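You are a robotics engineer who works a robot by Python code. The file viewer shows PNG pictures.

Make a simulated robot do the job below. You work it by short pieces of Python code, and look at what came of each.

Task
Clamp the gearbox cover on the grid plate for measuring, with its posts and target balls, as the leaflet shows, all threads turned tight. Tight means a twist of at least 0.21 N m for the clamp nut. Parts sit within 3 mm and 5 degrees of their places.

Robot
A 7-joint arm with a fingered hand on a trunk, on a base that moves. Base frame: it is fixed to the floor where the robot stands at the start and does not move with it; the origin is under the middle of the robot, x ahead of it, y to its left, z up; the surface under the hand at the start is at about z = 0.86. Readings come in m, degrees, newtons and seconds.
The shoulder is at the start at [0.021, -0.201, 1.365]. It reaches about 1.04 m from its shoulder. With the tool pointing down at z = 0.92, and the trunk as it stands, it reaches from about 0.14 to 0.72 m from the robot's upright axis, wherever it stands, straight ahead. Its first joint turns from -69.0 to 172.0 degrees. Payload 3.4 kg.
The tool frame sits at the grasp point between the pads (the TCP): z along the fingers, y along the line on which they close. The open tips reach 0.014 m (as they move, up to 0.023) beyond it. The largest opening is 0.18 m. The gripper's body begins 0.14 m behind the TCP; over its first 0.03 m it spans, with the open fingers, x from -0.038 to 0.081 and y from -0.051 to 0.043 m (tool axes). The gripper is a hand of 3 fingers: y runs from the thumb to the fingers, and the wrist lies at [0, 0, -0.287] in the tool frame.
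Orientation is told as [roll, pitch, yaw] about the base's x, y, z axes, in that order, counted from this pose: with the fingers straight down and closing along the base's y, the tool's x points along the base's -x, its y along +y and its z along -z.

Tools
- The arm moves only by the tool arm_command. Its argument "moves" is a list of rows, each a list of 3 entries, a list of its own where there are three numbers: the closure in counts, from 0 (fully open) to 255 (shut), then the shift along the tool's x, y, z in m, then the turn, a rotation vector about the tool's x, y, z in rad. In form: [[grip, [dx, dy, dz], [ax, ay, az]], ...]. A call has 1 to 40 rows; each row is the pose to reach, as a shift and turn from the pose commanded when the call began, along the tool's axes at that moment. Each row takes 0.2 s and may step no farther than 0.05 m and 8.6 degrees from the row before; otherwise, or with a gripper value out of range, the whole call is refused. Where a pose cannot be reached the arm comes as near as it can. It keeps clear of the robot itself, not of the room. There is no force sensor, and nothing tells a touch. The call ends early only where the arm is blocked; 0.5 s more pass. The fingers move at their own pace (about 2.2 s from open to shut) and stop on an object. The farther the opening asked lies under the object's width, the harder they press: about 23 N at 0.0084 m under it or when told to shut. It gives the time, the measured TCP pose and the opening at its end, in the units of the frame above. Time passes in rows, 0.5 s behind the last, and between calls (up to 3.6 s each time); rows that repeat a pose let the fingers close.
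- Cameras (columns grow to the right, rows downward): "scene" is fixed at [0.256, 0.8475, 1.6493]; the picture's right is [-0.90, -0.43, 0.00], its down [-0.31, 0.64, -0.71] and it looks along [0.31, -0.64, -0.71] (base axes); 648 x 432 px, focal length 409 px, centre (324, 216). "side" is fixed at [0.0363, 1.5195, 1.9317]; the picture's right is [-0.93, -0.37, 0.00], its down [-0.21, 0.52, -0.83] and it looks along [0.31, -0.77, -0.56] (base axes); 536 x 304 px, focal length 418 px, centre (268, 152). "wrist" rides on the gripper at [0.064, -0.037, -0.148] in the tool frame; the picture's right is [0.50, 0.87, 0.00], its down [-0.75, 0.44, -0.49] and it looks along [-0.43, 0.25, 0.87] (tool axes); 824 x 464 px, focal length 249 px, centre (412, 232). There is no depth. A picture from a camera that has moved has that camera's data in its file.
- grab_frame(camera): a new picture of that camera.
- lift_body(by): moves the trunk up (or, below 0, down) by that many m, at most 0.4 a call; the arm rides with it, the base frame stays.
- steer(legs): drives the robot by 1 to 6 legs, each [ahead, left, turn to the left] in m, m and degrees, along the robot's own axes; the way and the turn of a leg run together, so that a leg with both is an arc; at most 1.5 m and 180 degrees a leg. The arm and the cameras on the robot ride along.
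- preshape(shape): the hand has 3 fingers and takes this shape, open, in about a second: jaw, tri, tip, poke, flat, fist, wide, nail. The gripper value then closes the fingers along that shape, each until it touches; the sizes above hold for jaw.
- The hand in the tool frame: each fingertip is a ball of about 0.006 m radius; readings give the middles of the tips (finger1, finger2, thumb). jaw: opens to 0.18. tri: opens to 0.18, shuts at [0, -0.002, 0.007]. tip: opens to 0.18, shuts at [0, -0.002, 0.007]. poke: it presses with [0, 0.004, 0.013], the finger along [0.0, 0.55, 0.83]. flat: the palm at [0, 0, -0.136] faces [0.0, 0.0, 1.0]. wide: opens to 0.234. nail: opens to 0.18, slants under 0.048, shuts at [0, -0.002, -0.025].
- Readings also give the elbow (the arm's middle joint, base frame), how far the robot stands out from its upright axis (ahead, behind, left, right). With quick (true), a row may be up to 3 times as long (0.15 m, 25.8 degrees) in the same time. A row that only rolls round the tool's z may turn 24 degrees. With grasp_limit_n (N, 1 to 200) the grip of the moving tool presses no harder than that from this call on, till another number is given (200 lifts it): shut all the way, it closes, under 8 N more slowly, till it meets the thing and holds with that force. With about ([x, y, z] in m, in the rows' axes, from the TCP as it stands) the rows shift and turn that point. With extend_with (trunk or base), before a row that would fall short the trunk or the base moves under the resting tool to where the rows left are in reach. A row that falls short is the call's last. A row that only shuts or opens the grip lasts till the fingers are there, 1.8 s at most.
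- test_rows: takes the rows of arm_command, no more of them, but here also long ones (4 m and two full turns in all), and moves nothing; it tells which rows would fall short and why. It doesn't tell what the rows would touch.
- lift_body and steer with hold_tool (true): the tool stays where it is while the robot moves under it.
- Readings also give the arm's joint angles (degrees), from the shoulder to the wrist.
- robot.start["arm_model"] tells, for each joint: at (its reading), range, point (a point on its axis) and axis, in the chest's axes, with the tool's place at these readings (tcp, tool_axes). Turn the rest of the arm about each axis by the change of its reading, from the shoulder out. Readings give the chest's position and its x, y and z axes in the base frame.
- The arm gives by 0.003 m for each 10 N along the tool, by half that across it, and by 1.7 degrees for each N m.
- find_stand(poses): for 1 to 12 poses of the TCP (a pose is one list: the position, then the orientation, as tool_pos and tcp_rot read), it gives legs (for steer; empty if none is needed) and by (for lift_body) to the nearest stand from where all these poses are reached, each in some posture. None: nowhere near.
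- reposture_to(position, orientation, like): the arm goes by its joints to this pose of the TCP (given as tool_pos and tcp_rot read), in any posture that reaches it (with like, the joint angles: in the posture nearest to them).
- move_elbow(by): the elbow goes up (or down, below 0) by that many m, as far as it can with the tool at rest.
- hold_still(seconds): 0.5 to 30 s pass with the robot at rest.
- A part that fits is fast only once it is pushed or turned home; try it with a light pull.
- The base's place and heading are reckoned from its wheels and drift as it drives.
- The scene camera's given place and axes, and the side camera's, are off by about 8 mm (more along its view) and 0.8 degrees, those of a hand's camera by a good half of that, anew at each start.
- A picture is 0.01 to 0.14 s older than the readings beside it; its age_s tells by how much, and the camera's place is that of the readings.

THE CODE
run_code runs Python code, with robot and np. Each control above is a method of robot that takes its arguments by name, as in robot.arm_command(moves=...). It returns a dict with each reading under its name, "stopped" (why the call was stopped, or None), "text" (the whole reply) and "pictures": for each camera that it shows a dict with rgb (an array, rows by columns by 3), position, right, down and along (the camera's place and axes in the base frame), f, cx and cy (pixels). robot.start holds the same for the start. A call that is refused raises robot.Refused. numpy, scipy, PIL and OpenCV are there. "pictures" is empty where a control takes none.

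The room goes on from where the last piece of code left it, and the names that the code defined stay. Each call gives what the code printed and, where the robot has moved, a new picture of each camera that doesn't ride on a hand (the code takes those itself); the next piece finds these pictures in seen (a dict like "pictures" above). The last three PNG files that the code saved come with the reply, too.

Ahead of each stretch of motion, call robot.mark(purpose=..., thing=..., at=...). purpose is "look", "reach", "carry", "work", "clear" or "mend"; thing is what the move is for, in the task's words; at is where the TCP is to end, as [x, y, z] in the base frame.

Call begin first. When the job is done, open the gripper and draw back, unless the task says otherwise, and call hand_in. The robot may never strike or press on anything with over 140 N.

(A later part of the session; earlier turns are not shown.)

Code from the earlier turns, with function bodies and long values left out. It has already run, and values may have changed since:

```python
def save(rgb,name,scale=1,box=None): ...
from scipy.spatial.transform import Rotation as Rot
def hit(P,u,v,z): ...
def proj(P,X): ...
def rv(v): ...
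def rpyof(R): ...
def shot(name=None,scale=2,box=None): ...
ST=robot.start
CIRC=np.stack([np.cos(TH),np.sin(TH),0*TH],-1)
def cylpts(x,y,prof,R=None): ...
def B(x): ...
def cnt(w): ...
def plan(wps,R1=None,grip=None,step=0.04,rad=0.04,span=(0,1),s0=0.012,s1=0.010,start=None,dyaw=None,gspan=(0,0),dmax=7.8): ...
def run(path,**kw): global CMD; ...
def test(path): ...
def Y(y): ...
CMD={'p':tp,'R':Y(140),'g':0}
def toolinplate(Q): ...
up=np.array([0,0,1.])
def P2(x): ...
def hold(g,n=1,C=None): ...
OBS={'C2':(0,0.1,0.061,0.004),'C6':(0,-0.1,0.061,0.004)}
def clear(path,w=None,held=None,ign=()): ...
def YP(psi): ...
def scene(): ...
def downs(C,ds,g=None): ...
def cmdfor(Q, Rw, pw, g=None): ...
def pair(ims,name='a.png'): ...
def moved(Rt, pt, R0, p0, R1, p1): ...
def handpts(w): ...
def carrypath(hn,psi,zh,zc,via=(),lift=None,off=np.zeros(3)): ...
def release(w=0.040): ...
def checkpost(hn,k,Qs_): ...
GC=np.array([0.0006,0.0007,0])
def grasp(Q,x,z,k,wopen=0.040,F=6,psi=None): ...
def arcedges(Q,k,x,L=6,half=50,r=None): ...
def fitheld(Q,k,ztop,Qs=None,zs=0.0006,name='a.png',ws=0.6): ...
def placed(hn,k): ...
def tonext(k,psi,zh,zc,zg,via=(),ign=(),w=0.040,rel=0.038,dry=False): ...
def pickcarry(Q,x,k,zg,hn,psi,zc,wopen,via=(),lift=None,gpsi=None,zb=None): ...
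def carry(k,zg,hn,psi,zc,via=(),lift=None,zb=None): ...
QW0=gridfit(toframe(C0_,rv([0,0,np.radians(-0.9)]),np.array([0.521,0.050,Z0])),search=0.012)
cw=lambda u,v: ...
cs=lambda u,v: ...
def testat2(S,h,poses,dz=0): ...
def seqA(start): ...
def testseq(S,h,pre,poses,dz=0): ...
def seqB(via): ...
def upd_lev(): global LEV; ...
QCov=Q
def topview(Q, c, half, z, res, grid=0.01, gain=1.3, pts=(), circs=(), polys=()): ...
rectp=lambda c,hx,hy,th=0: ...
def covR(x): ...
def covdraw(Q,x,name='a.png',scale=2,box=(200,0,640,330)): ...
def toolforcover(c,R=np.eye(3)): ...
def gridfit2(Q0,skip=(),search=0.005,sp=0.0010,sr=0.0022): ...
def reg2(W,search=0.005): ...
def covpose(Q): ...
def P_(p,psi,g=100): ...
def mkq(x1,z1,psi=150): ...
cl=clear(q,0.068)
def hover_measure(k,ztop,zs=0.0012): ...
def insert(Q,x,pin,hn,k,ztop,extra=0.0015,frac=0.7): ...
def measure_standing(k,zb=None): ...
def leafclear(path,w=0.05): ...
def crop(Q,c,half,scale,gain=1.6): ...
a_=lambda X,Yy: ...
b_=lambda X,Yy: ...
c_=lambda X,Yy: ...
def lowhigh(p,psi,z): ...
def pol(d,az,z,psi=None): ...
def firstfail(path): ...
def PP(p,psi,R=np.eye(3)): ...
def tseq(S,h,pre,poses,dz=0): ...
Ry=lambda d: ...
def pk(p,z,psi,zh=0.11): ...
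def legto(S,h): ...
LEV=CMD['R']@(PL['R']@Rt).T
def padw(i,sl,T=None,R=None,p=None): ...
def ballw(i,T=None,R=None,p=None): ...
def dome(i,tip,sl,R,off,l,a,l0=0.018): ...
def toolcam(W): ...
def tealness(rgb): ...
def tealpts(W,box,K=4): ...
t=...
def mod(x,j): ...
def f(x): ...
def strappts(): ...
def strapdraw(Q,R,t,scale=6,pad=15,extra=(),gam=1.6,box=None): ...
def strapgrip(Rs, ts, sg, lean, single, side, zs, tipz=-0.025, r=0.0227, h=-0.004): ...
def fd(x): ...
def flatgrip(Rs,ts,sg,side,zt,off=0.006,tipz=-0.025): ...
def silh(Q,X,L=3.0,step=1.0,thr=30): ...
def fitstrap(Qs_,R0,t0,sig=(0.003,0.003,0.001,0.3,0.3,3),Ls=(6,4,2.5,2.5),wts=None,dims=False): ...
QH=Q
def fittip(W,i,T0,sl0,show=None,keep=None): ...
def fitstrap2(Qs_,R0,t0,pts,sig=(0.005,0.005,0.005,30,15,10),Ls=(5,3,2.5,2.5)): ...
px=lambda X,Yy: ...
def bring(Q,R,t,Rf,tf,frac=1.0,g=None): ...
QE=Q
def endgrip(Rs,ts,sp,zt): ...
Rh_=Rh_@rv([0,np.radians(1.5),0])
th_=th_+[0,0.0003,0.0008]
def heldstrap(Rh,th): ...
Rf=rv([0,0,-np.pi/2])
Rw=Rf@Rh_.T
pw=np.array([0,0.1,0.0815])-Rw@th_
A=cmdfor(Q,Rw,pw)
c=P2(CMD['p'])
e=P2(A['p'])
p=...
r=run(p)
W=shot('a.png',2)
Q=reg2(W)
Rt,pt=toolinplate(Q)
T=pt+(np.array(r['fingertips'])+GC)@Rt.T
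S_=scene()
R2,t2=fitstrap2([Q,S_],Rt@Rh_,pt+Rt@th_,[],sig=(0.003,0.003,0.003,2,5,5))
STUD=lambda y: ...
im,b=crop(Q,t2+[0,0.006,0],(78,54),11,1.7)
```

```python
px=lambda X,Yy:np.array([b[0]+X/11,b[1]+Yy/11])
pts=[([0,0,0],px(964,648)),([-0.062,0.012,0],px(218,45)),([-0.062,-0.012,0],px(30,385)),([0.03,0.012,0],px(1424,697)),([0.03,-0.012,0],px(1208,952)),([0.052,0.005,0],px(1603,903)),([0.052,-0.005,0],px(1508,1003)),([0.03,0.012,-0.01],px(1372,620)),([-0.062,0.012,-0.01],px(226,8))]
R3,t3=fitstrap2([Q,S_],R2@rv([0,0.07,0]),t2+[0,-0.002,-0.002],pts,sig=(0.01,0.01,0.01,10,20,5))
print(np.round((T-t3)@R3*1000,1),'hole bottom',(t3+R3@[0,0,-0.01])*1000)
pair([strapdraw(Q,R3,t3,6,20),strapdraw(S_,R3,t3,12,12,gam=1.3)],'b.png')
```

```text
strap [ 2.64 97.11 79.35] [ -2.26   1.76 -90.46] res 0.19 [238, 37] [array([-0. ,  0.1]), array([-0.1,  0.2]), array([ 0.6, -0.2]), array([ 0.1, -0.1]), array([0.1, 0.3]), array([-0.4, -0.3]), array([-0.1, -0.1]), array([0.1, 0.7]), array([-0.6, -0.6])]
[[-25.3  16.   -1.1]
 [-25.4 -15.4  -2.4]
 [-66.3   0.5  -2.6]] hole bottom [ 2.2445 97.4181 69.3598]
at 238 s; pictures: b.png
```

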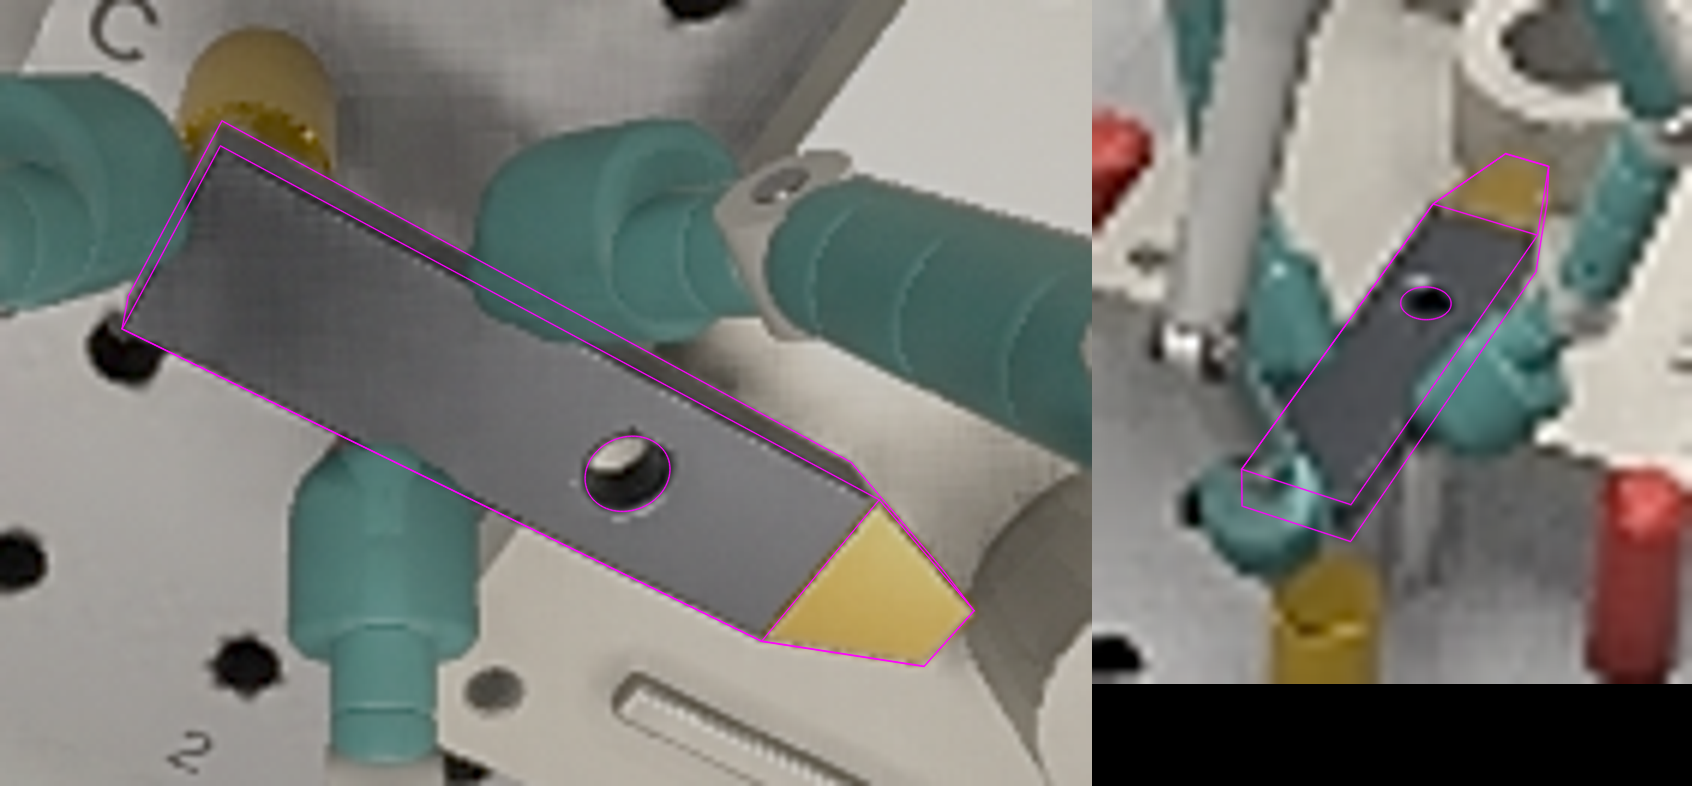

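```python
R3c=R3@rv([np.radians(1.0),0,0]);t3c=t3+[-0.0001,0,0]
Rh_,th_=Rt.T@R3c,Rt.T@(t3c-pt)
A=bring(Q,R3c,t3c,Rf,np.array([0,0.1,0.0755]))
p=[A]+downs(A,[0.001,0.003,0.006,0.009]);print(test(p).split('\n')[0])
r=run(p);print(r['fingertips'])
W=shot();Q=reg2(W);Rt,pt=toolinplate(Q);R2,t2=Rt@Rh_,pt+Rt@th_;print(t2*1000,Rot.from_matrix(R2).as_euler('xyz',degrees=True))
pair([strapdraw(Q,R2,t2,6,20,extra=[CIRC*0.003+[0,0.1,0.062]]),strapdraw(scene(),R2,t2,12,12,gam=1.3)],'b.png')
```

```text
every row is in reach
t 239.0 pos [0.5251, 0.1969, 0.9543] rot [2.9, 1.0, 179.6] w 0.0395 q [-51.9, 137.1, 9.5, 101.2, -63.4, 41.2, -6.8] stopped None
  rows 5 read-cmd mm [ 1.3  0.2 -1.4] deg [-0.04  0.8  -0.34]
[[0.0153, 0.0101, 0.007], [-0.0161, 0.0101, 0.0071], [-0.0003, -0.0308, 0.0059]]
holes ['A1', 'A2', 'D1', 'E1', 'E7'] rms 0.34 shift mm [-0.7 -2.5 -0.4]
tool in plate mm [ -0.14 136.56  71.09] cmd [ -0.22 139.48  73.19] rpy [  2.94   0.79 179.85]
[ -0.2592 100.0499  66.4543] [ -0.4285  -0.1456 -90.0561]
at 239 s; pictures: scene, side, b.png
```

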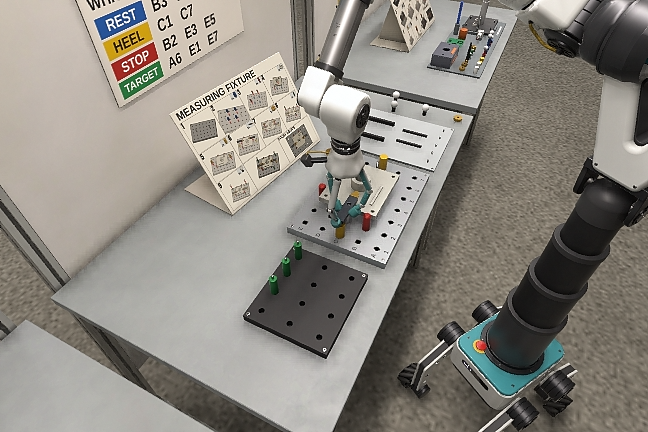

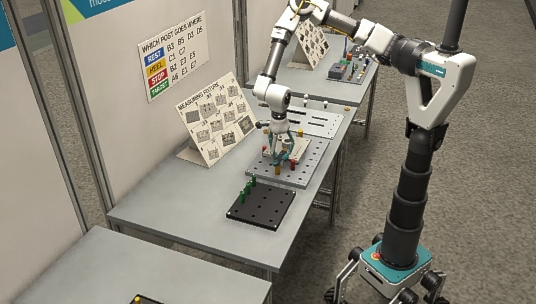

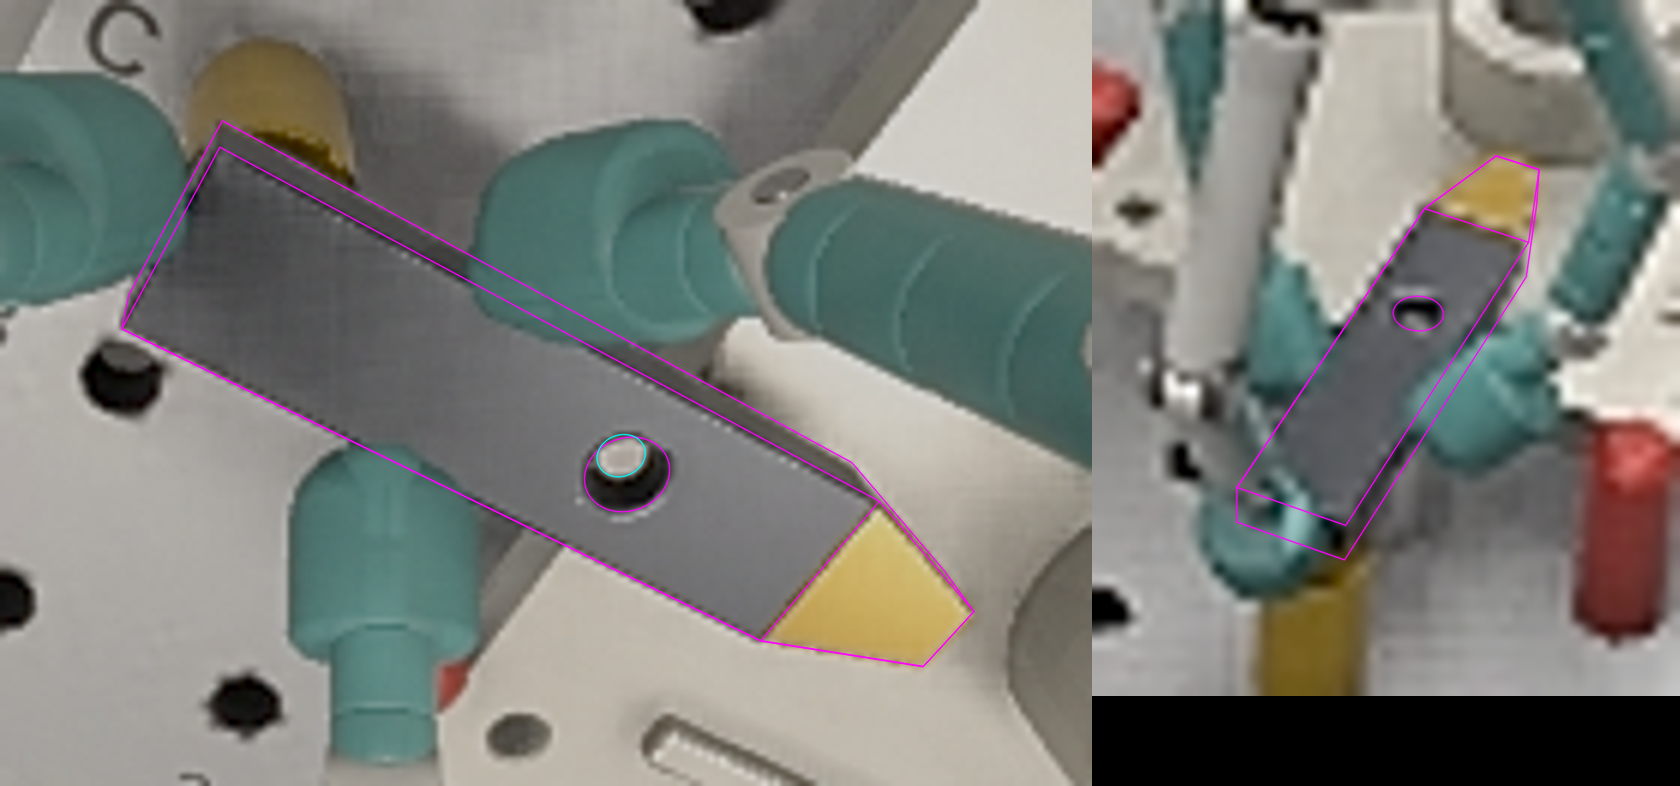

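```python
A=bring(Q,R2,t2,Rf,np.array([0,0.1,0.0532]),0.0)
p=plan([A['p']],A['R'],step=0.005,s0=0.004,s1=0.0015);print(len(p),test(p).split('\n')[0])
r=run(p);print(r['fingertips'])
W=shot();Q=reg2(W);Rt,pt=toolinplate(Q);R2,t2=Rt@Rh_,pt+Rt@th_;print(t2*1000,Rot.from_matrix(R2).as_euler('xyz',degrees=True))
pair([strapdraw(Q,Rf,np.array([0,0.1,0.054]),6,20,extra=[CIRC*0.003+[0,0.1,0.062]]),strapdraw(scene(),Rf,np.array([0,0.1,0.054]),12,12,gam=1.3)],'b.png')
ims=[topview(Qq,(0.265,-0.432),(0.09,0.05),-0.012,0.00025,gain=1.4) for Qq in (QE,QH,QW0,QCov,S_)]
pair(ims,'a.png')
```

```text
4 every row is in reach
t 240.2 pos [0.5248, 0.1954, 0.9413] rot [2.9, 0.9, 179.6] w 0.0396 q [-53.9, 137.4, 9.7, 100.5, -63.7, 39.8, -6.6] stopped None
  rows 4 read-cmd mm [ 0.8 -1.3 -1.2] deg [-0.04  0.9  -0.39]
[[0.0153, 0.0101, 0.007], [-0.0161, 0.0101, 0.0071], [-0.0003, -0.0308, 0.0059]]
holes ['A1', 'A2', 'B1', 'D1', 'E1'] rms 0.09 shift mm [-0.1 -1.6 -1.2]
tool in plate mm [ -0.   136.04  57.89] cmd [  0.   139.43  59.94] rpy [   3.01    0.86 -179.91]
[ 0.0379 99.5271 53.3051] [ -0.3599  -0.2116 -89.8144]
at 240 s; pictures: scene, side, b.png, a.png
```

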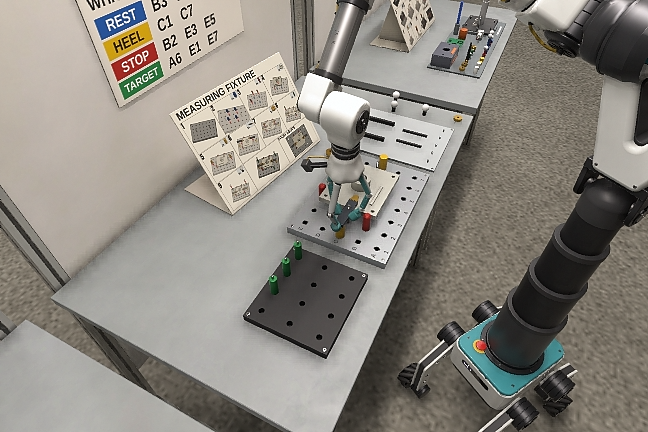

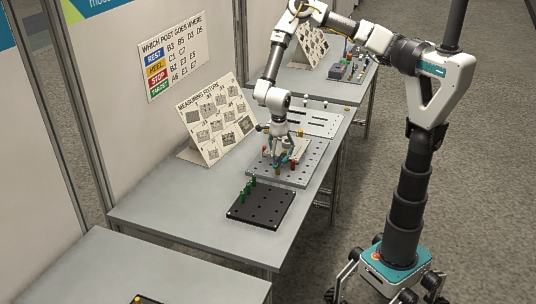

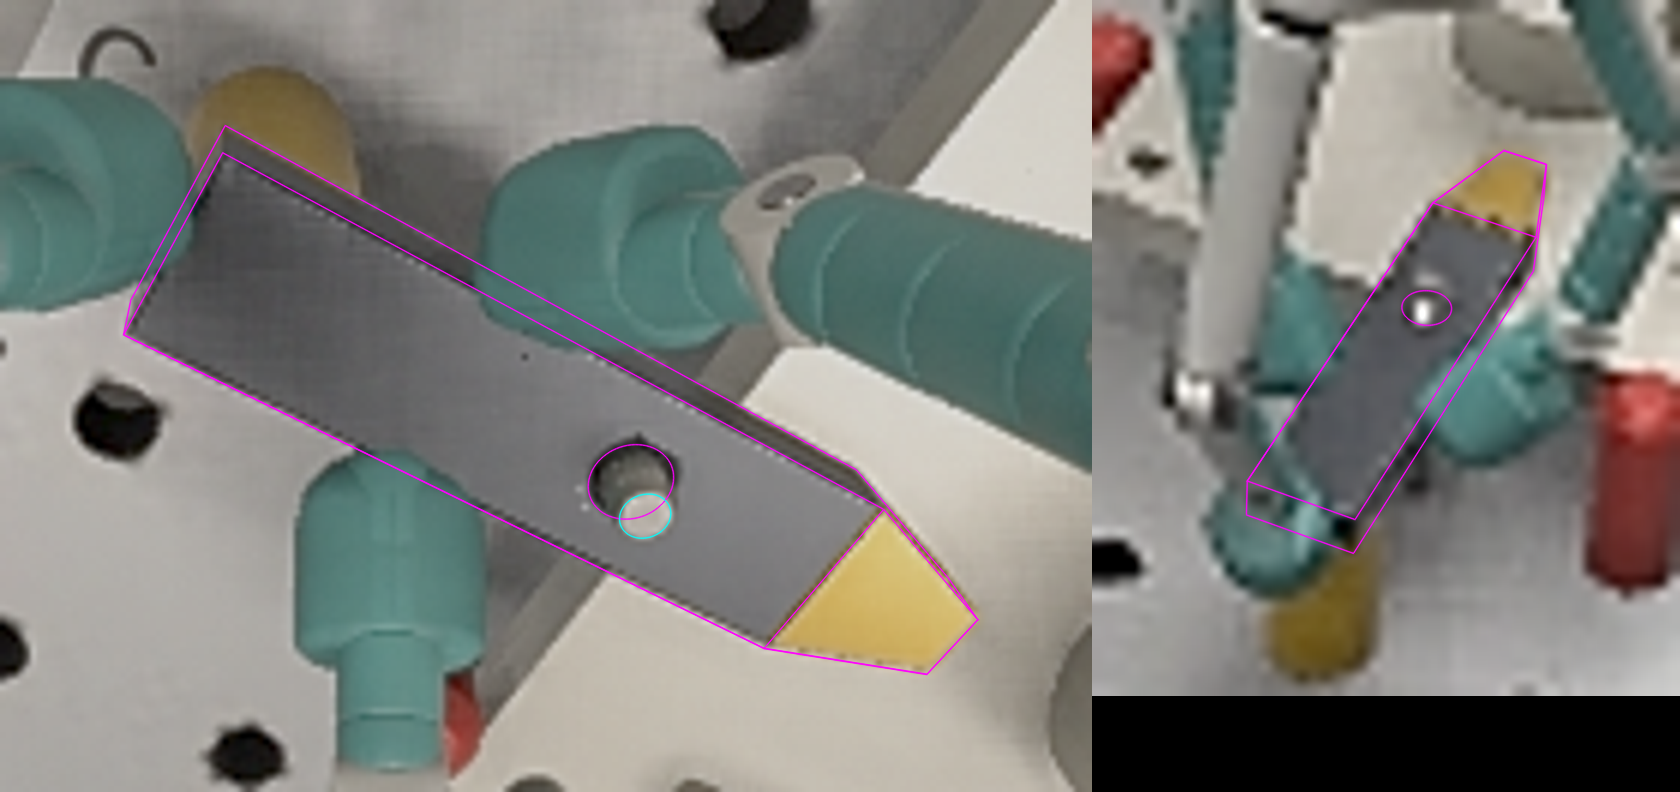

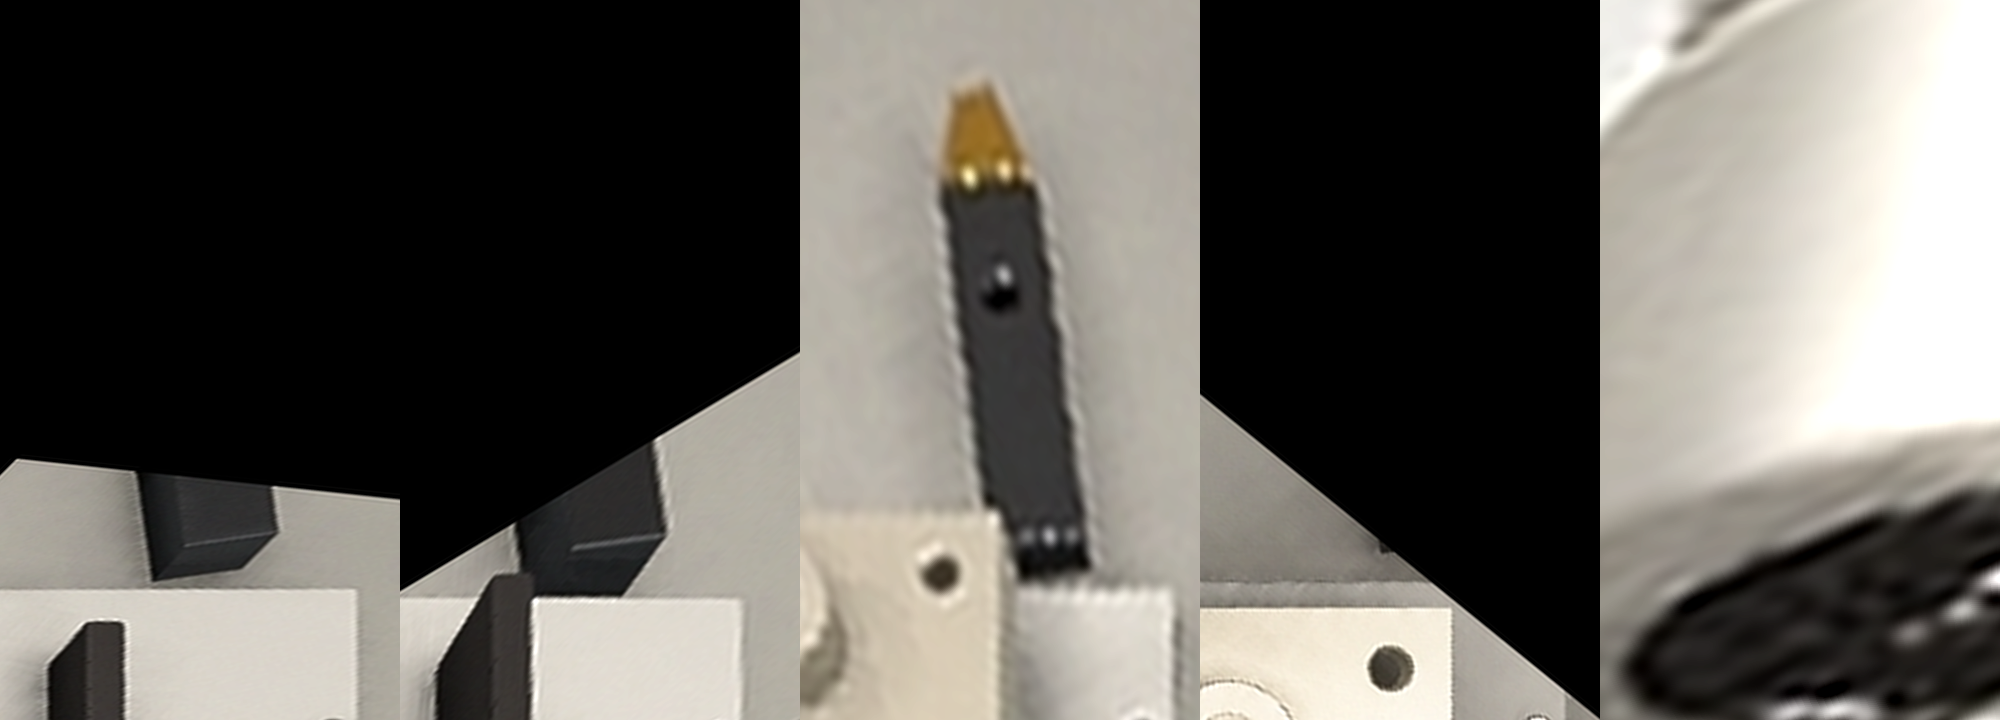

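```python
OBS['s2a']=(0,0.06,0.054,0.012);OBS['s2b']=(0,0.125,0.054,0.012)
Rs=rv([0,0,np.radians(7.2)]);ts=np.array([0.2203,-0.4395,-0.012])+Rs@[0.062,0,0]
def endgrip2(Rs,ts,sc,zt,f=1):
    ax=Rs[:,0]*[1,1,0];ax/=np.linalg.norm(ax)
    psi=np.degrees(np.arctan2(-ax[1],-ax[0]))-[150,30,-90][f];R=Y(psi)
    c=ts+ax*sc;c[2]=zt
    return R,c-R@(GC+up*0.007),psi%360
R1,p1,psi=endgrip2(Rs,ts,-0.062-0.008+0.0425,0.006);print(p1,psi)
rel=downs(CMD,[-0.0003],cnt(0.062))+downs(CMD,[-0.001],cnt(0.062));c=P2(CMD['p'])
q=plan([B([c[0],c[1],0.125]),B([0.06,-0.2,0.125]),B([p1[0]-0.02,p1[1]+0.02,0.075]),B(p1)],LEV@YP(psi),cnt(0.073),span=(0.1,0.8),s0=0.008,s1=0.007,step=0.047,gspan=(0.2,0.2),start=rel[-1],rad=0.06)
print(len(q),clear(rel+q,0.073,ign=['s2b','C1']),leafclear(q,0.073),test(rel+q+downs(q[-1],[0.022])))
print(firstfail(rel+q[::3]+[q[-1]]+downs(q[-1],[0.022])+[PP(p1+[0,0,0.06],psi),PP([0.1,-0.25,0.11],200),PP([0,-0.134,0.1],240),PP([0,-0.134,0.058],240)]))
```

```text
[ 0.2542 -0.4343  0.013 ] 157.2
clearance mm {'B2': -7, 'C2': 28, 'boss': 31, 'C6': 45}
19 -0.007126185727966307 0.10309418074898283 every row is in reach
fingertips at the last pose, as now bent (base frame): [[0.78, -0.397, 0.863], [0.751, -0.384, 0.863], [0.782, -0.353, 0.864]]
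(None, '')
at 240 s; pictures: scene, side
```

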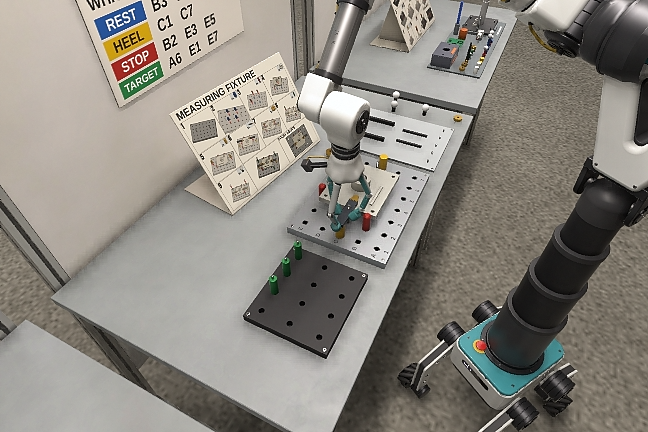

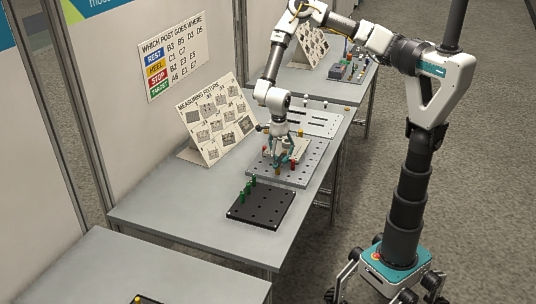

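```python
rel=downs(CMD,[-0.0003],cnt(0.058))+downs(CMD,[-0.0015],cnt(0.058))
q=plan([B([c[0],c[1],0.125]),B([0.06,-0.2,0.125]),B([p1[0]-0.02,p1[1]+0.02,0.075]),B(p1)],LEV@YP(psi),cnt(0.073),span=(0.1,0.8),s0=0.008,s1=0.007,step=0.047,gspan=(0.2,0.2),start=rel[-1],rad=0.06)
print(len(q),clear(rel+q,None,ign=['s2b','C1']),test(rel+q).split('\n')[0])
robot.mark(purpose='clear',thing='clamp strap',at=[float(a) for a in CMD['p']+0.06*up])
r=run(rel)
robot.mark(purpose='reach',thing='clamp strap',at=[float(a) for a in B(p1-0.02*up)])
r=run(q);print(r['fingertips'])
W=shot('a.png',2);Q=reg2(W);Rt,pt=toolinplate(Q);T=pt+(np.array(r['fingertips'])+GC)@Rt.T
R2,t2=fitstrap([Q],Rs,ts,sig=(0.01,0.01,0.002,0.3,0.3,5),Ls=(10,6,3,2.5));print(np.round((T-t2)@R2*1000,1))
save(strapdraw(Q,R2,t2,6,35),'b.png')
```

```text
clearance mm {'B2': -1, 'C2': 24, 'boss': 31, 's2a': 44}
19 -0.0013511926059948734 every row is in reach
t 241.9 pos [0.5228, 0.1956, 0.9422] rot [2.9, 0.9, 179.6] w 0.0592 q [-53.8, 137.5, 9.7, 100.5, -63.6, 40.0, -6.6] stopped None
  rows 2 read-cmd mm [-1.2 -1.1 -1.8] deg [-0.04  0.9  -0.39]
t 246.3 pos [0.7711, -0.3837, 0.8929] rot [-0.2, 0.0, 157.0] w 0.0728 q [38.9, 100.1, -109.9, 49.3, -24.5, 51.3, -87.9] stopped None
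  rows 19 read-cmd mm [-2.5 -4.6 -2.4] deg [-0.06  0.53  0.01]
[[0.0369, 0.0209, 0.0077], [-0.0366, 0.0211, 0.007], [-0.0002, -0.042, 0.0063]]
holes ['A6', 'A7', 'B7', 'D7', 'E6', 'E7'] rms 0.09 shift mm [-0.5 -1.1 -1. ]
tool in plate mm [ 251.41 -439.8     9.79] cmd [ 254.25 -434.3    13.  ] rpy [ -0.06  -0.07 157.57]
strap [ 281.31 -431.07  -11.19] [0.02 0.04 8.36] res 0.26 [375]
[[ -9.7 -42.   13.2]
 [-72.9  -4.6  13.9]
 [ -9.4  31.   14.7]]
at 246 s; pictures: scene, side, a.png, b.png
```

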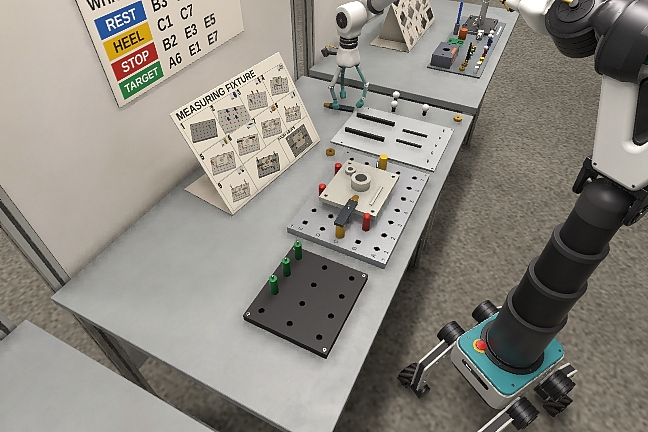

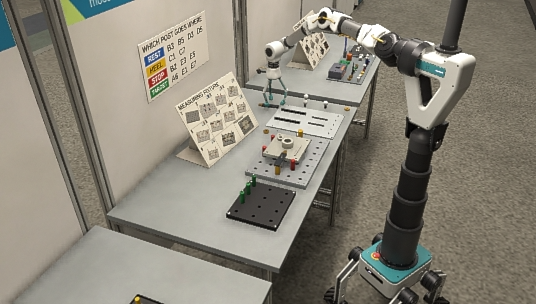

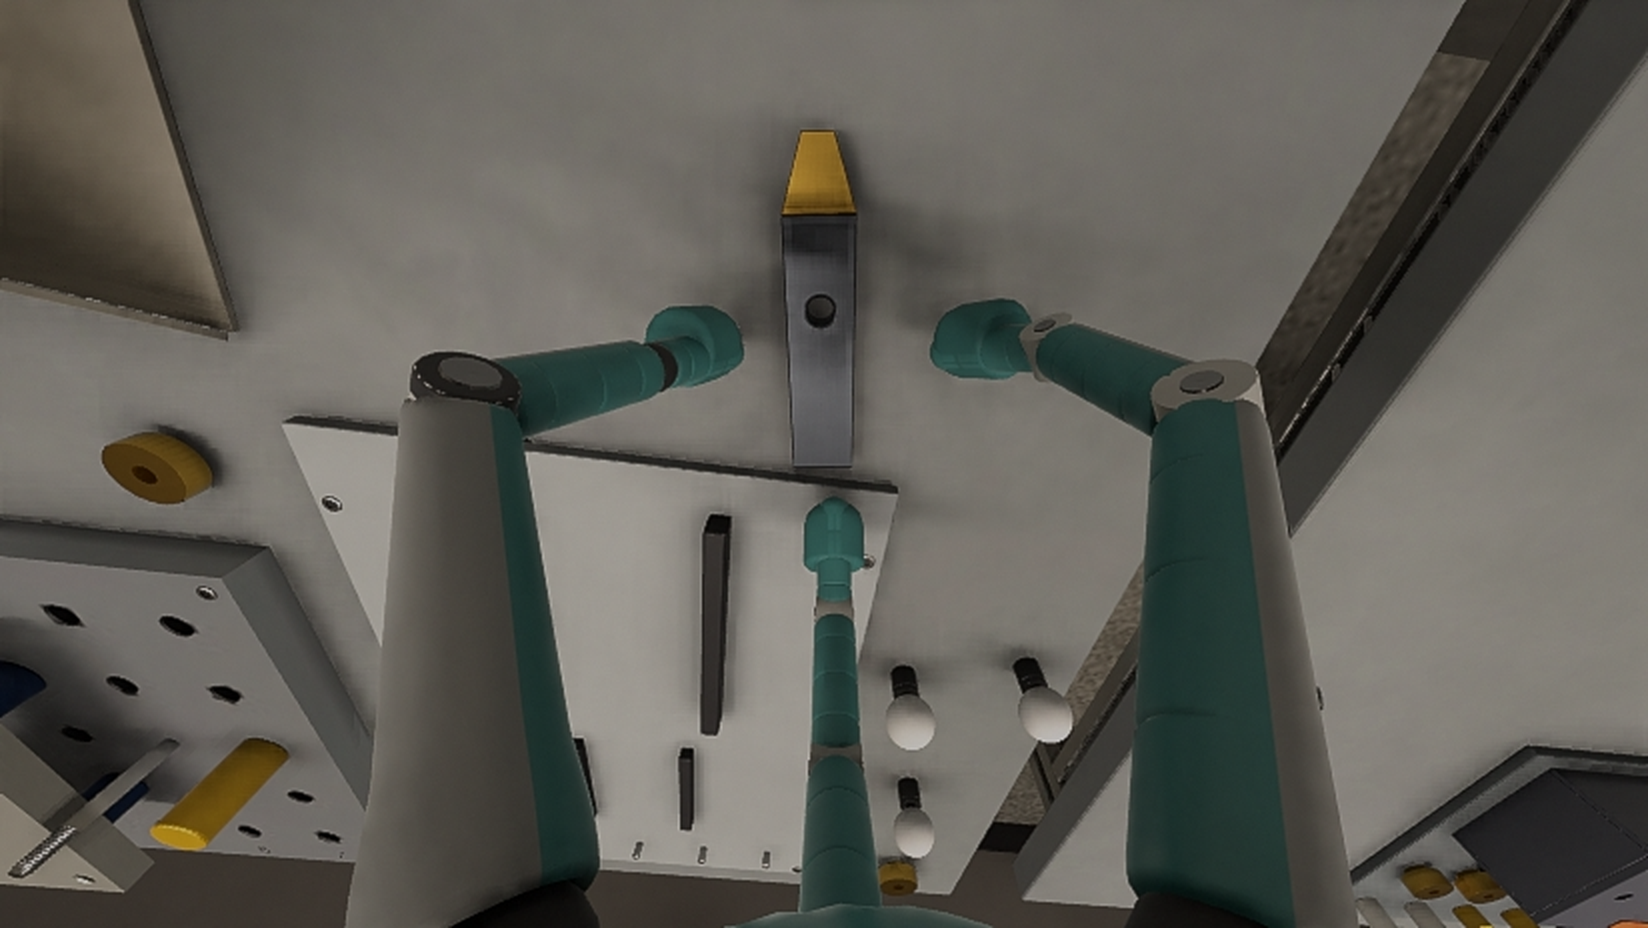

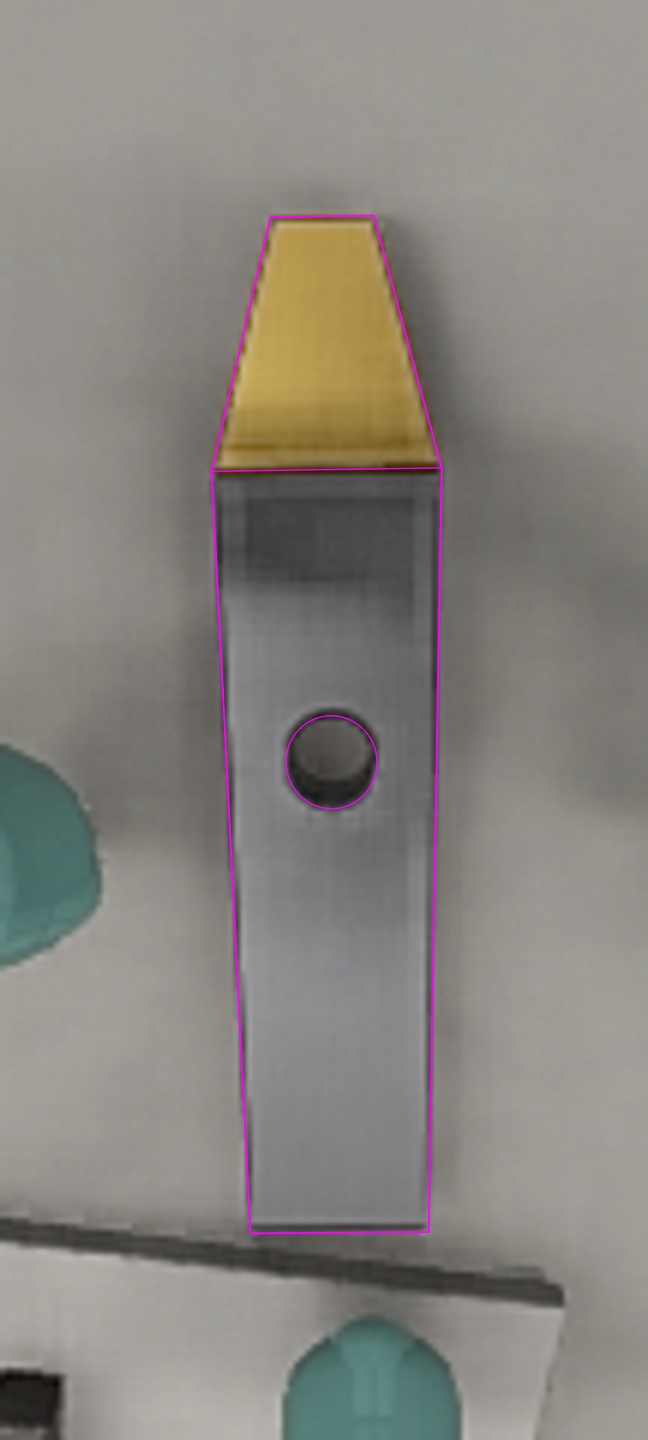

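```python
QF=Q;Rs,ts=R2,t2
uv=proj(Q,strappts()@R2.T+t2);bx=(int(uv[:,0].min()-35),int(uv[:,1].min()-35))
for a,b_,z in ((340,1279,-0.003),(340,1256,-0.010),(100,1251,-0.003),(560,1305,-0.003)): print(np.round((hit(Q,bx[0]+a/6,bx[1]+b_/6,t2[2]+z)-t2)@R2*1000,1))
def tipat(u,h): return endgrip2(Rs,ts,-0.062+u+0.0423,ts[2]-0.010+h)
way=[(-0.0075,0.021),(-0.0070,0.0160),(-0.0052,0.0132),(-0.001,0.0130),(0.003,0.0130),(0.003,0.0130),(0.0,0.0115),(-0.0018,0.0085),(-0.002,0.0070)]
p=[cmdfor(Q,*tipat(u,h)[:2]) for u,h in way];print((tipat(*way[0])[1]-pt)*1000,test(p).split('\n')[0])
```

```text
[-71.2   0.1  -3.1]
[-71.7   0.2 -10.1]
[-66.4  33.2  -3.1]
[-75.8 -30.8  -3. ]
[ 2.6861  5.6472 -2.9782] every row is in reach
at 246 s; pictures: scene, side
```

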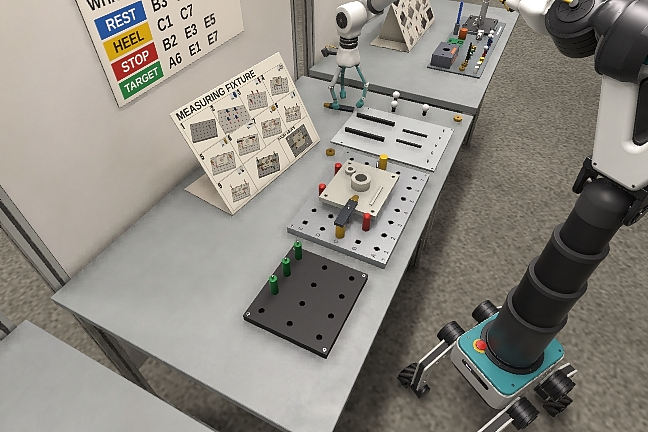

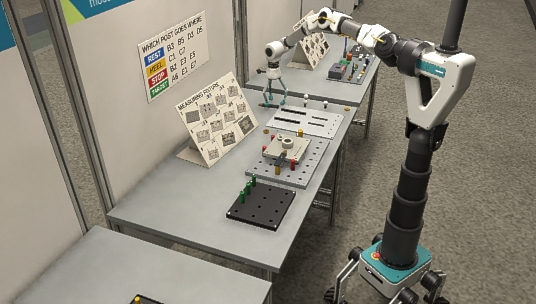

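```python
way=[(-0.0075,0.021),(-0.0070,0.0162),(-0.0052,0.0133),(-0.001,0.0130),(0.0045,0.0130),(0.0045,0.0130),(0.001,0.0115),(-0.0005,0.0088),(-0.0005,0.0072)]
p=[cmdfor(Q,*tipat(u,h)[:2]) for u,h in way]
r=run(p);print(r['fingertips'])
W=shot();Q=reg2(W);Rt,pt=toolinplate(Q);T=pt+(np.array(r['fingertips'])+GC)@Rt.T
R2,t2=fitstrap([Q],Rs,ts+Rs@[0.008,0,0],sig=(0.01,0.01,0.002,0.3,0.3,5),Ls=(10,6,3,2.5));print(np.round((T-t2)@R2*1000,1))
save(strapdraw(Q,R2,t2,5,35),'b.png')
```

```text
t 248.5 pos [0.7798, -0.3755, 0.8756] rot [-0.3, 0.0, 157.6] w 0.072 q [38.6, 96.5, -111.7, 45.5, -21.4, 51.5, -89.5] stopped None
  rows 9 read-cmd mm [-3.4 -3.  -2.9] deg [ 0.11  0.54 -0.18]
[[0.0369, 0.0209, 0.0077], [-0.0363, 0.0207, 0.0083], [-0.0002, -0.042, 0.0063]]
holes ['A7', 'B7', 'D7', 'E6', 'E7'] rms 0.09 shift mm [ 0.  -1.3 -0.6]
tool in plate mm [ 260.57 -432.45   -6.84] cmd [ 263.86 -427.63   -3.78] rpy [ -0.06  -0.09 158.18]
strap [ 286.95 -427.57   12.28] [0.02 0.1  7.7 ] res 0.16 [258]
[[ -4.8 -38.6 -26.9]
 [-68.4  -2.3 -27.5]
 [ -6.1  34.4 -25.4]]
at 249 s; pictures: scene, side, b.png
```

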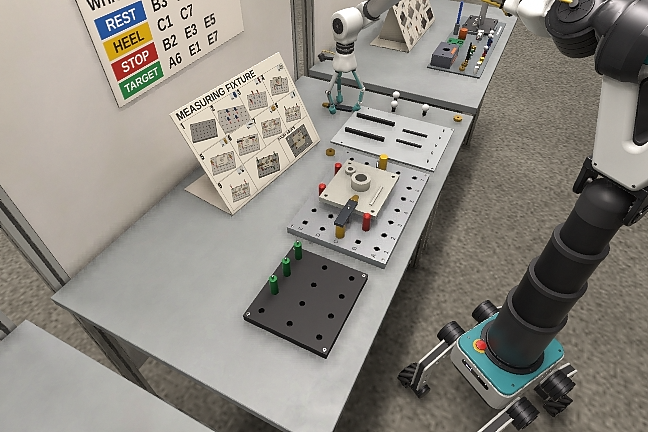

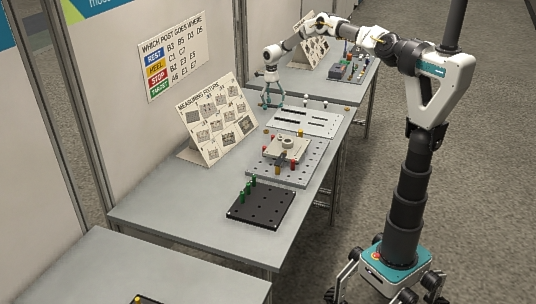

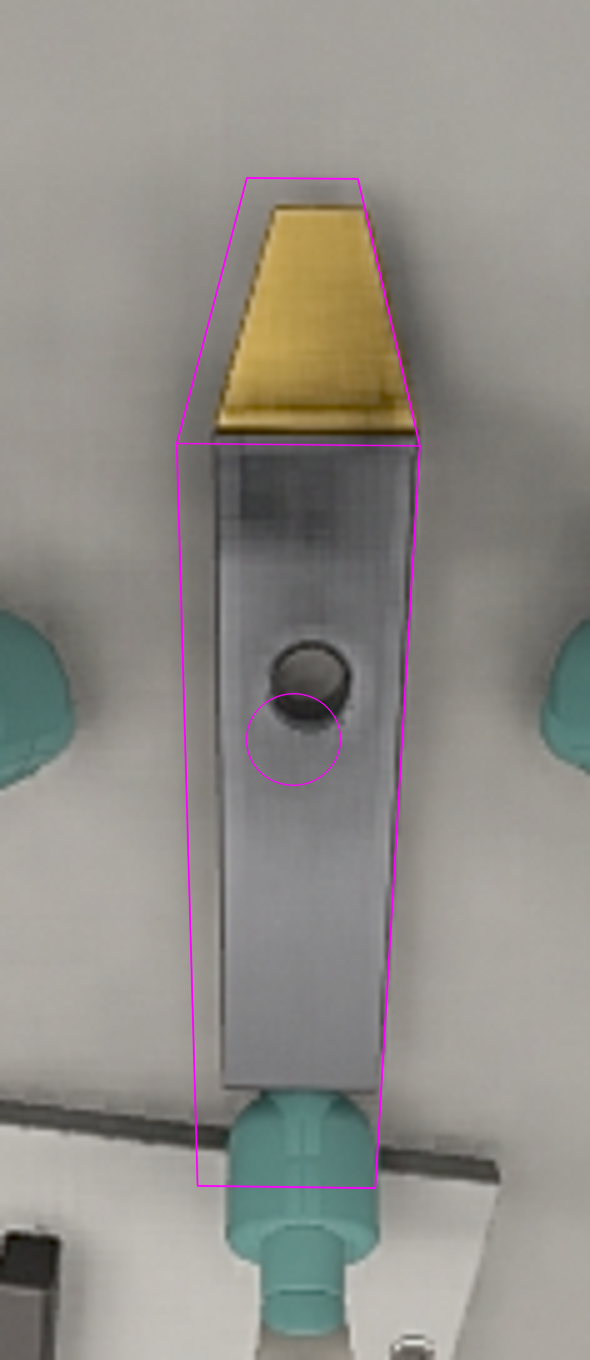

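```python
uv=proj(Q,strappts()@R2.T+t2);bx=(int(uv[:,0].min()-35),int(uv[:,1].min()-35))
t0=hit(Q,bx[0]+311/5,bx[1]+683/5,-0.0115);print(t0)
R2,t2=fitstrap([Q],Rs,t0,sig=(0.003,0.003,0.001,0.3,0.3,3),Ls=(4,3,2.5,2.5));print(np.round((T-t2)@R2*1000,1))
save(strapdraw(Q,R2,t2,5,35),'b.png')
```

```text
[ 0.2872 -0.4299 -0.0115]
strap [ 286.46 -429.86  -11.22] [0.01 0.1  7.78] res 0.19 [385]
[[ -4.1 -36.3  -3.4]
 [-67.6  -0.   -4. ]
 [ -5.3  36.7  -1.9]]
at 249 s; pictures: b.png
```

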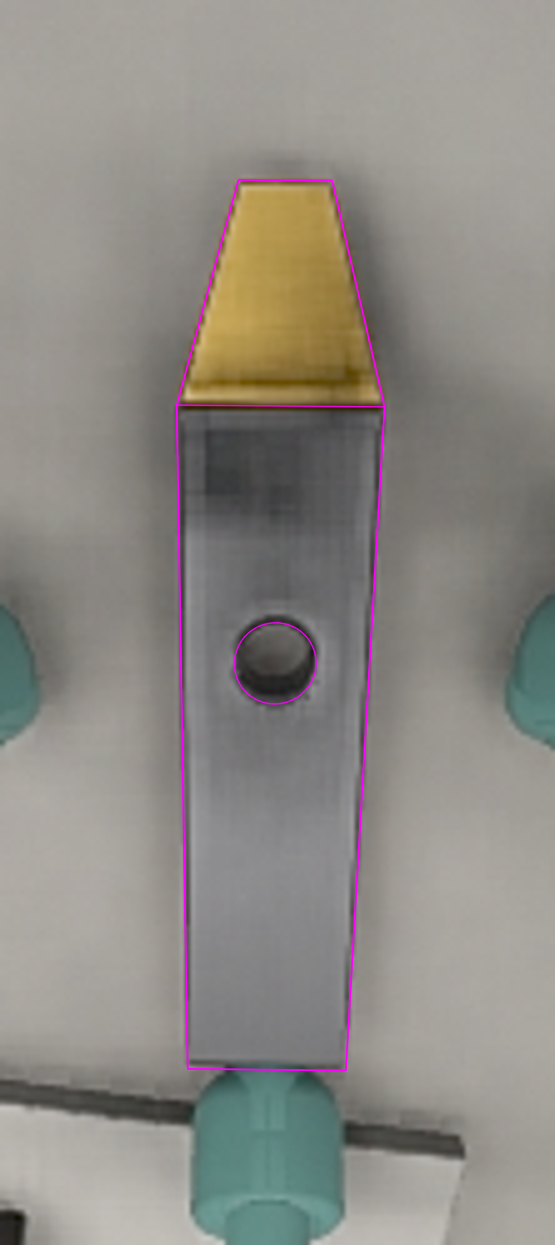

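```python
Rs,ts=R2,t2
d=downs(CMD,[0.0008])
r=run(d+hold(255,7,d[-1]),grasp_limit_n=7);print(r['fingertips'])
r=run(hold(255,2),grasp_limit_n=12);print(r['fingertips'])
W=shot();Q=reg2(W);Rt,pt=toolinplate(Q);T=pt+(np.array(r['fingertips'])+GC)@Rt.T
R2,t2=fitstrap([Q],Rs,ts+Rs@[0.002,0,0],sig=(0.003,0.003,0.001,0.3,0.3,3),Ls=(5,3,2.5,2.5));print(np.round((T-t2)@R2*1000,1))
save(strapdraw(Q,R2,t2,5,35),'b.png')
```

```text
t 252.5 pos [0.7801, -0.3747, 0.8747] rot [-0.2, 0.0, 157.6] w 0.0363 q [38.6, 96.5, -111.5, 45.7, -21.7, 51.3, -89.3] stopped None
  rows 8 read-cmd mm [-3.1 -2.2 -3. ] deg [ 0.02  0.58 -0.18]
[[0.0156, 0.0107, 0.0072], [-0.0347, 0.0187, 0.0071], [0.0003, -0.0196, 0.0068]]
t 253.2 pos [0.7806, -0.375, 0.8739] rot [-0.2, -0.1, 157.5] w 0.0359 q [38.6, 96.5, -111.5, 45.7, -21.8, 51.4, -89.2] stopped None
  rows 2 read-cmd mm [-2.6 -2.5 -3.8] deg [ 0.06  0.67 -0.28]
[[0.0156, 0.0107, 0.0072], [-0.0315, 0.0191, 0.0072], [0.0001, -0.0183, 0.0081]]
holes ['A7', 'B7', 'D7', 'E6', 'E7'] rms 0.1 shift mm [-0.8 -0.5  0.4]
tool in plate mm [ 259.91 -431.07   -8.38] cmd [ 263.86 -427.63   -4.58] rpy [ -0.08  -0.16 158.16]
strap [ 288.44 -428.13  -11.96] [0.   0.12 7.88] res 0.23 [326]
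[[-20.3 -16.9  -3.7]
 [-65.3  -0.9  -3.7]
 [-19.3  16.   -4.5]]
at 253 s; pictures: scene, side, b.png
```

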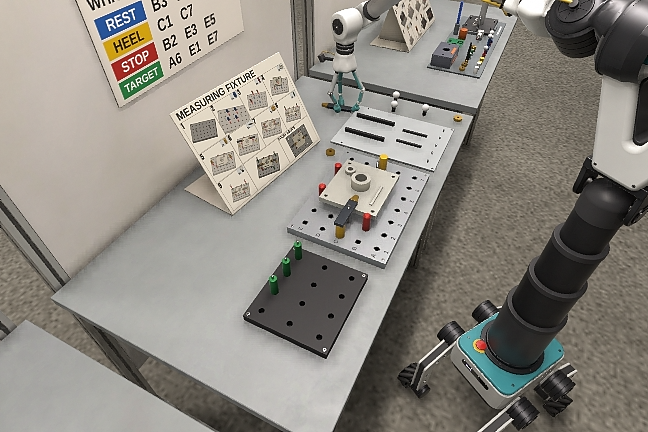

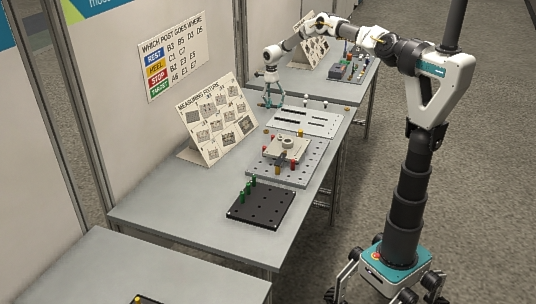

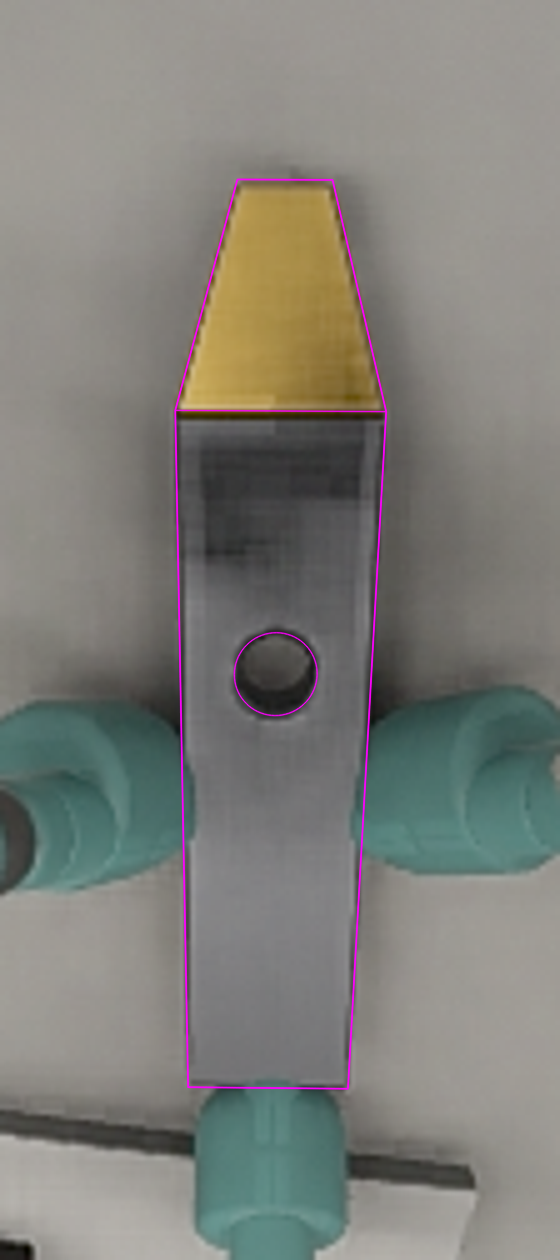

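```python
robot.mark(purpose='carry',thing='clamp strap',at=[float(a) for a in B([0,-0.13,0.058])])
Rs,ts=R2,t2;Rh_,th_=Rt.T@Rs,Rt.T@(ts-pt);T0=np.array(ST['fingertips'])
Rh_=Rh_@rv([0,np.radians(1.5),0]);th_=th_+Rt.T@Rs@[0.001,0,-0.0008]
r=run(downs(CMD,[-0.004,-0.011,-0.020]));print(r['fingertips'])
W=shot();Q=reg2(W);Rt,pt=toolinplate(Q);T=pt+(np.array(r['fingertips'])+GC)@Rt.T
R2,t2=fitstrap([Q],Rt@Rh_,pt+Rt@th_,sig=(0.003,0.003,0.002,1,3,3),Ls=(4,3,2.5,2.5));print(np.round((T-t2)@R2*1000,1))
save(strapdraw(Q,R2,t2,5,35),'b.png')
assert np.abs(np.array(r['fingertips'])-T0).max()<0.0025 and ((T-t2)@R2)[:,2].max()<-0.001
Rh_,th_=Rt.T@R2,Rt.T@(t2-pt)
Rf=rv([0,0,np.pi/2]);Rw=Rf@Rh_.T;pw=np.array([0,-0.1,0.0815])-Rw@th_;print(rpyof(Rw),pw)
A=cmdfor(Q,Rw,pw);c=P2(CMD['p']);e=P2(A['p'])
p=plan([B([c[0]-0.01,c[1]+0.01,0.08]),B([0.07,-0.23,0.112]),B([e[0],e[1],0.112]),A['p']],A['R'],step=0.036,s0=0.010,s1=0.005,span=(0.05,0.85),rad=0.045)
cl=clear(p,0.06,heldstrap(Rh_,th_));t=test(p+downs(p[-1],[0.028]));print(len(p),t.split('\n')[0],leafclear(p))
assert cl>0.006 and t.startswith('every')
r=run(p);print(r['fingertips'])
W=shot('a.png',2);Q=reg2(W);Rt,pt=toolinplate(Q);T=pt+(np.array(r['fingertips'])+GC)@Rt.T
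S_=scene()
R2,t2=fitstrap2([Q,S_],Rt@Rh_,pt+Rt@th_,[],sig=(0.003,0.003,0.003,2,5,5),Ls=(4,3,2.5,2.5))
print(np.round((T-t2)@R2*1000,1),th_*1000,Rt.T@(t2-pt)*1000)
pair([strapdraw(Q,R2,t2,6,20,extra=[CIRC*0.003+[0,-0.1,0.062]]),strapdraw(S_,R2,t2,12,12,gam=1.3)],'c.png')
```

```text
t 254.3 pos [0.78, -0.3756, 0.8928] rot [-0.2, -0.1, 157.6] w 0.0359 q [38.6, 99.0, -107.9, 47.4, -26.0, 52.8, -87.3] stopped None
  rows 3 read-cmd mm [-3.2 -3.1 -4.9] deg [ 0.06  0.67 -0.18]
[[0.0145, 0.0102, 0.0074], [-0.0323, 0.0186, 0.007], [0.0004, -0.0171, 0.0055]]
holes ['A7', 'B7', 'D7', 'E7'] rms 0.08 shift mm [-0.5 -0.8 -0.1]
tool in plate mm [ 260.04 -431.56   11.32] cmd [ 263.86 -427.63   15.42] rpy [ -0.18  -0.13 158.11]
strap [ 289.44 -428.97    6.66] [0.04 3.31 7.28] res 0.18 [333]
[[-21.4 -15.7  -4. ]
 [-66.3  -0.2  -6.2]
 [-20.5  15.   -2. ]]
Traceback (most recent call last):
  File "code159", line 8, in <module>
    assert np.abs(np.array(r['fingertips'])-T0).max()<0.0025 and ((T-t2)@R2)[:,2].max()<-0.001
           ^^^^^^^^^^^^^^^^^^^^^^^^^^^^^^^^^^^^^^^^^^^^^^^^^^^^^^^^^^^^^^^^^^^^^^^^^^^^^^^^^^^
AssertionError
at 254 s; pictures: scene, side, b.png
```

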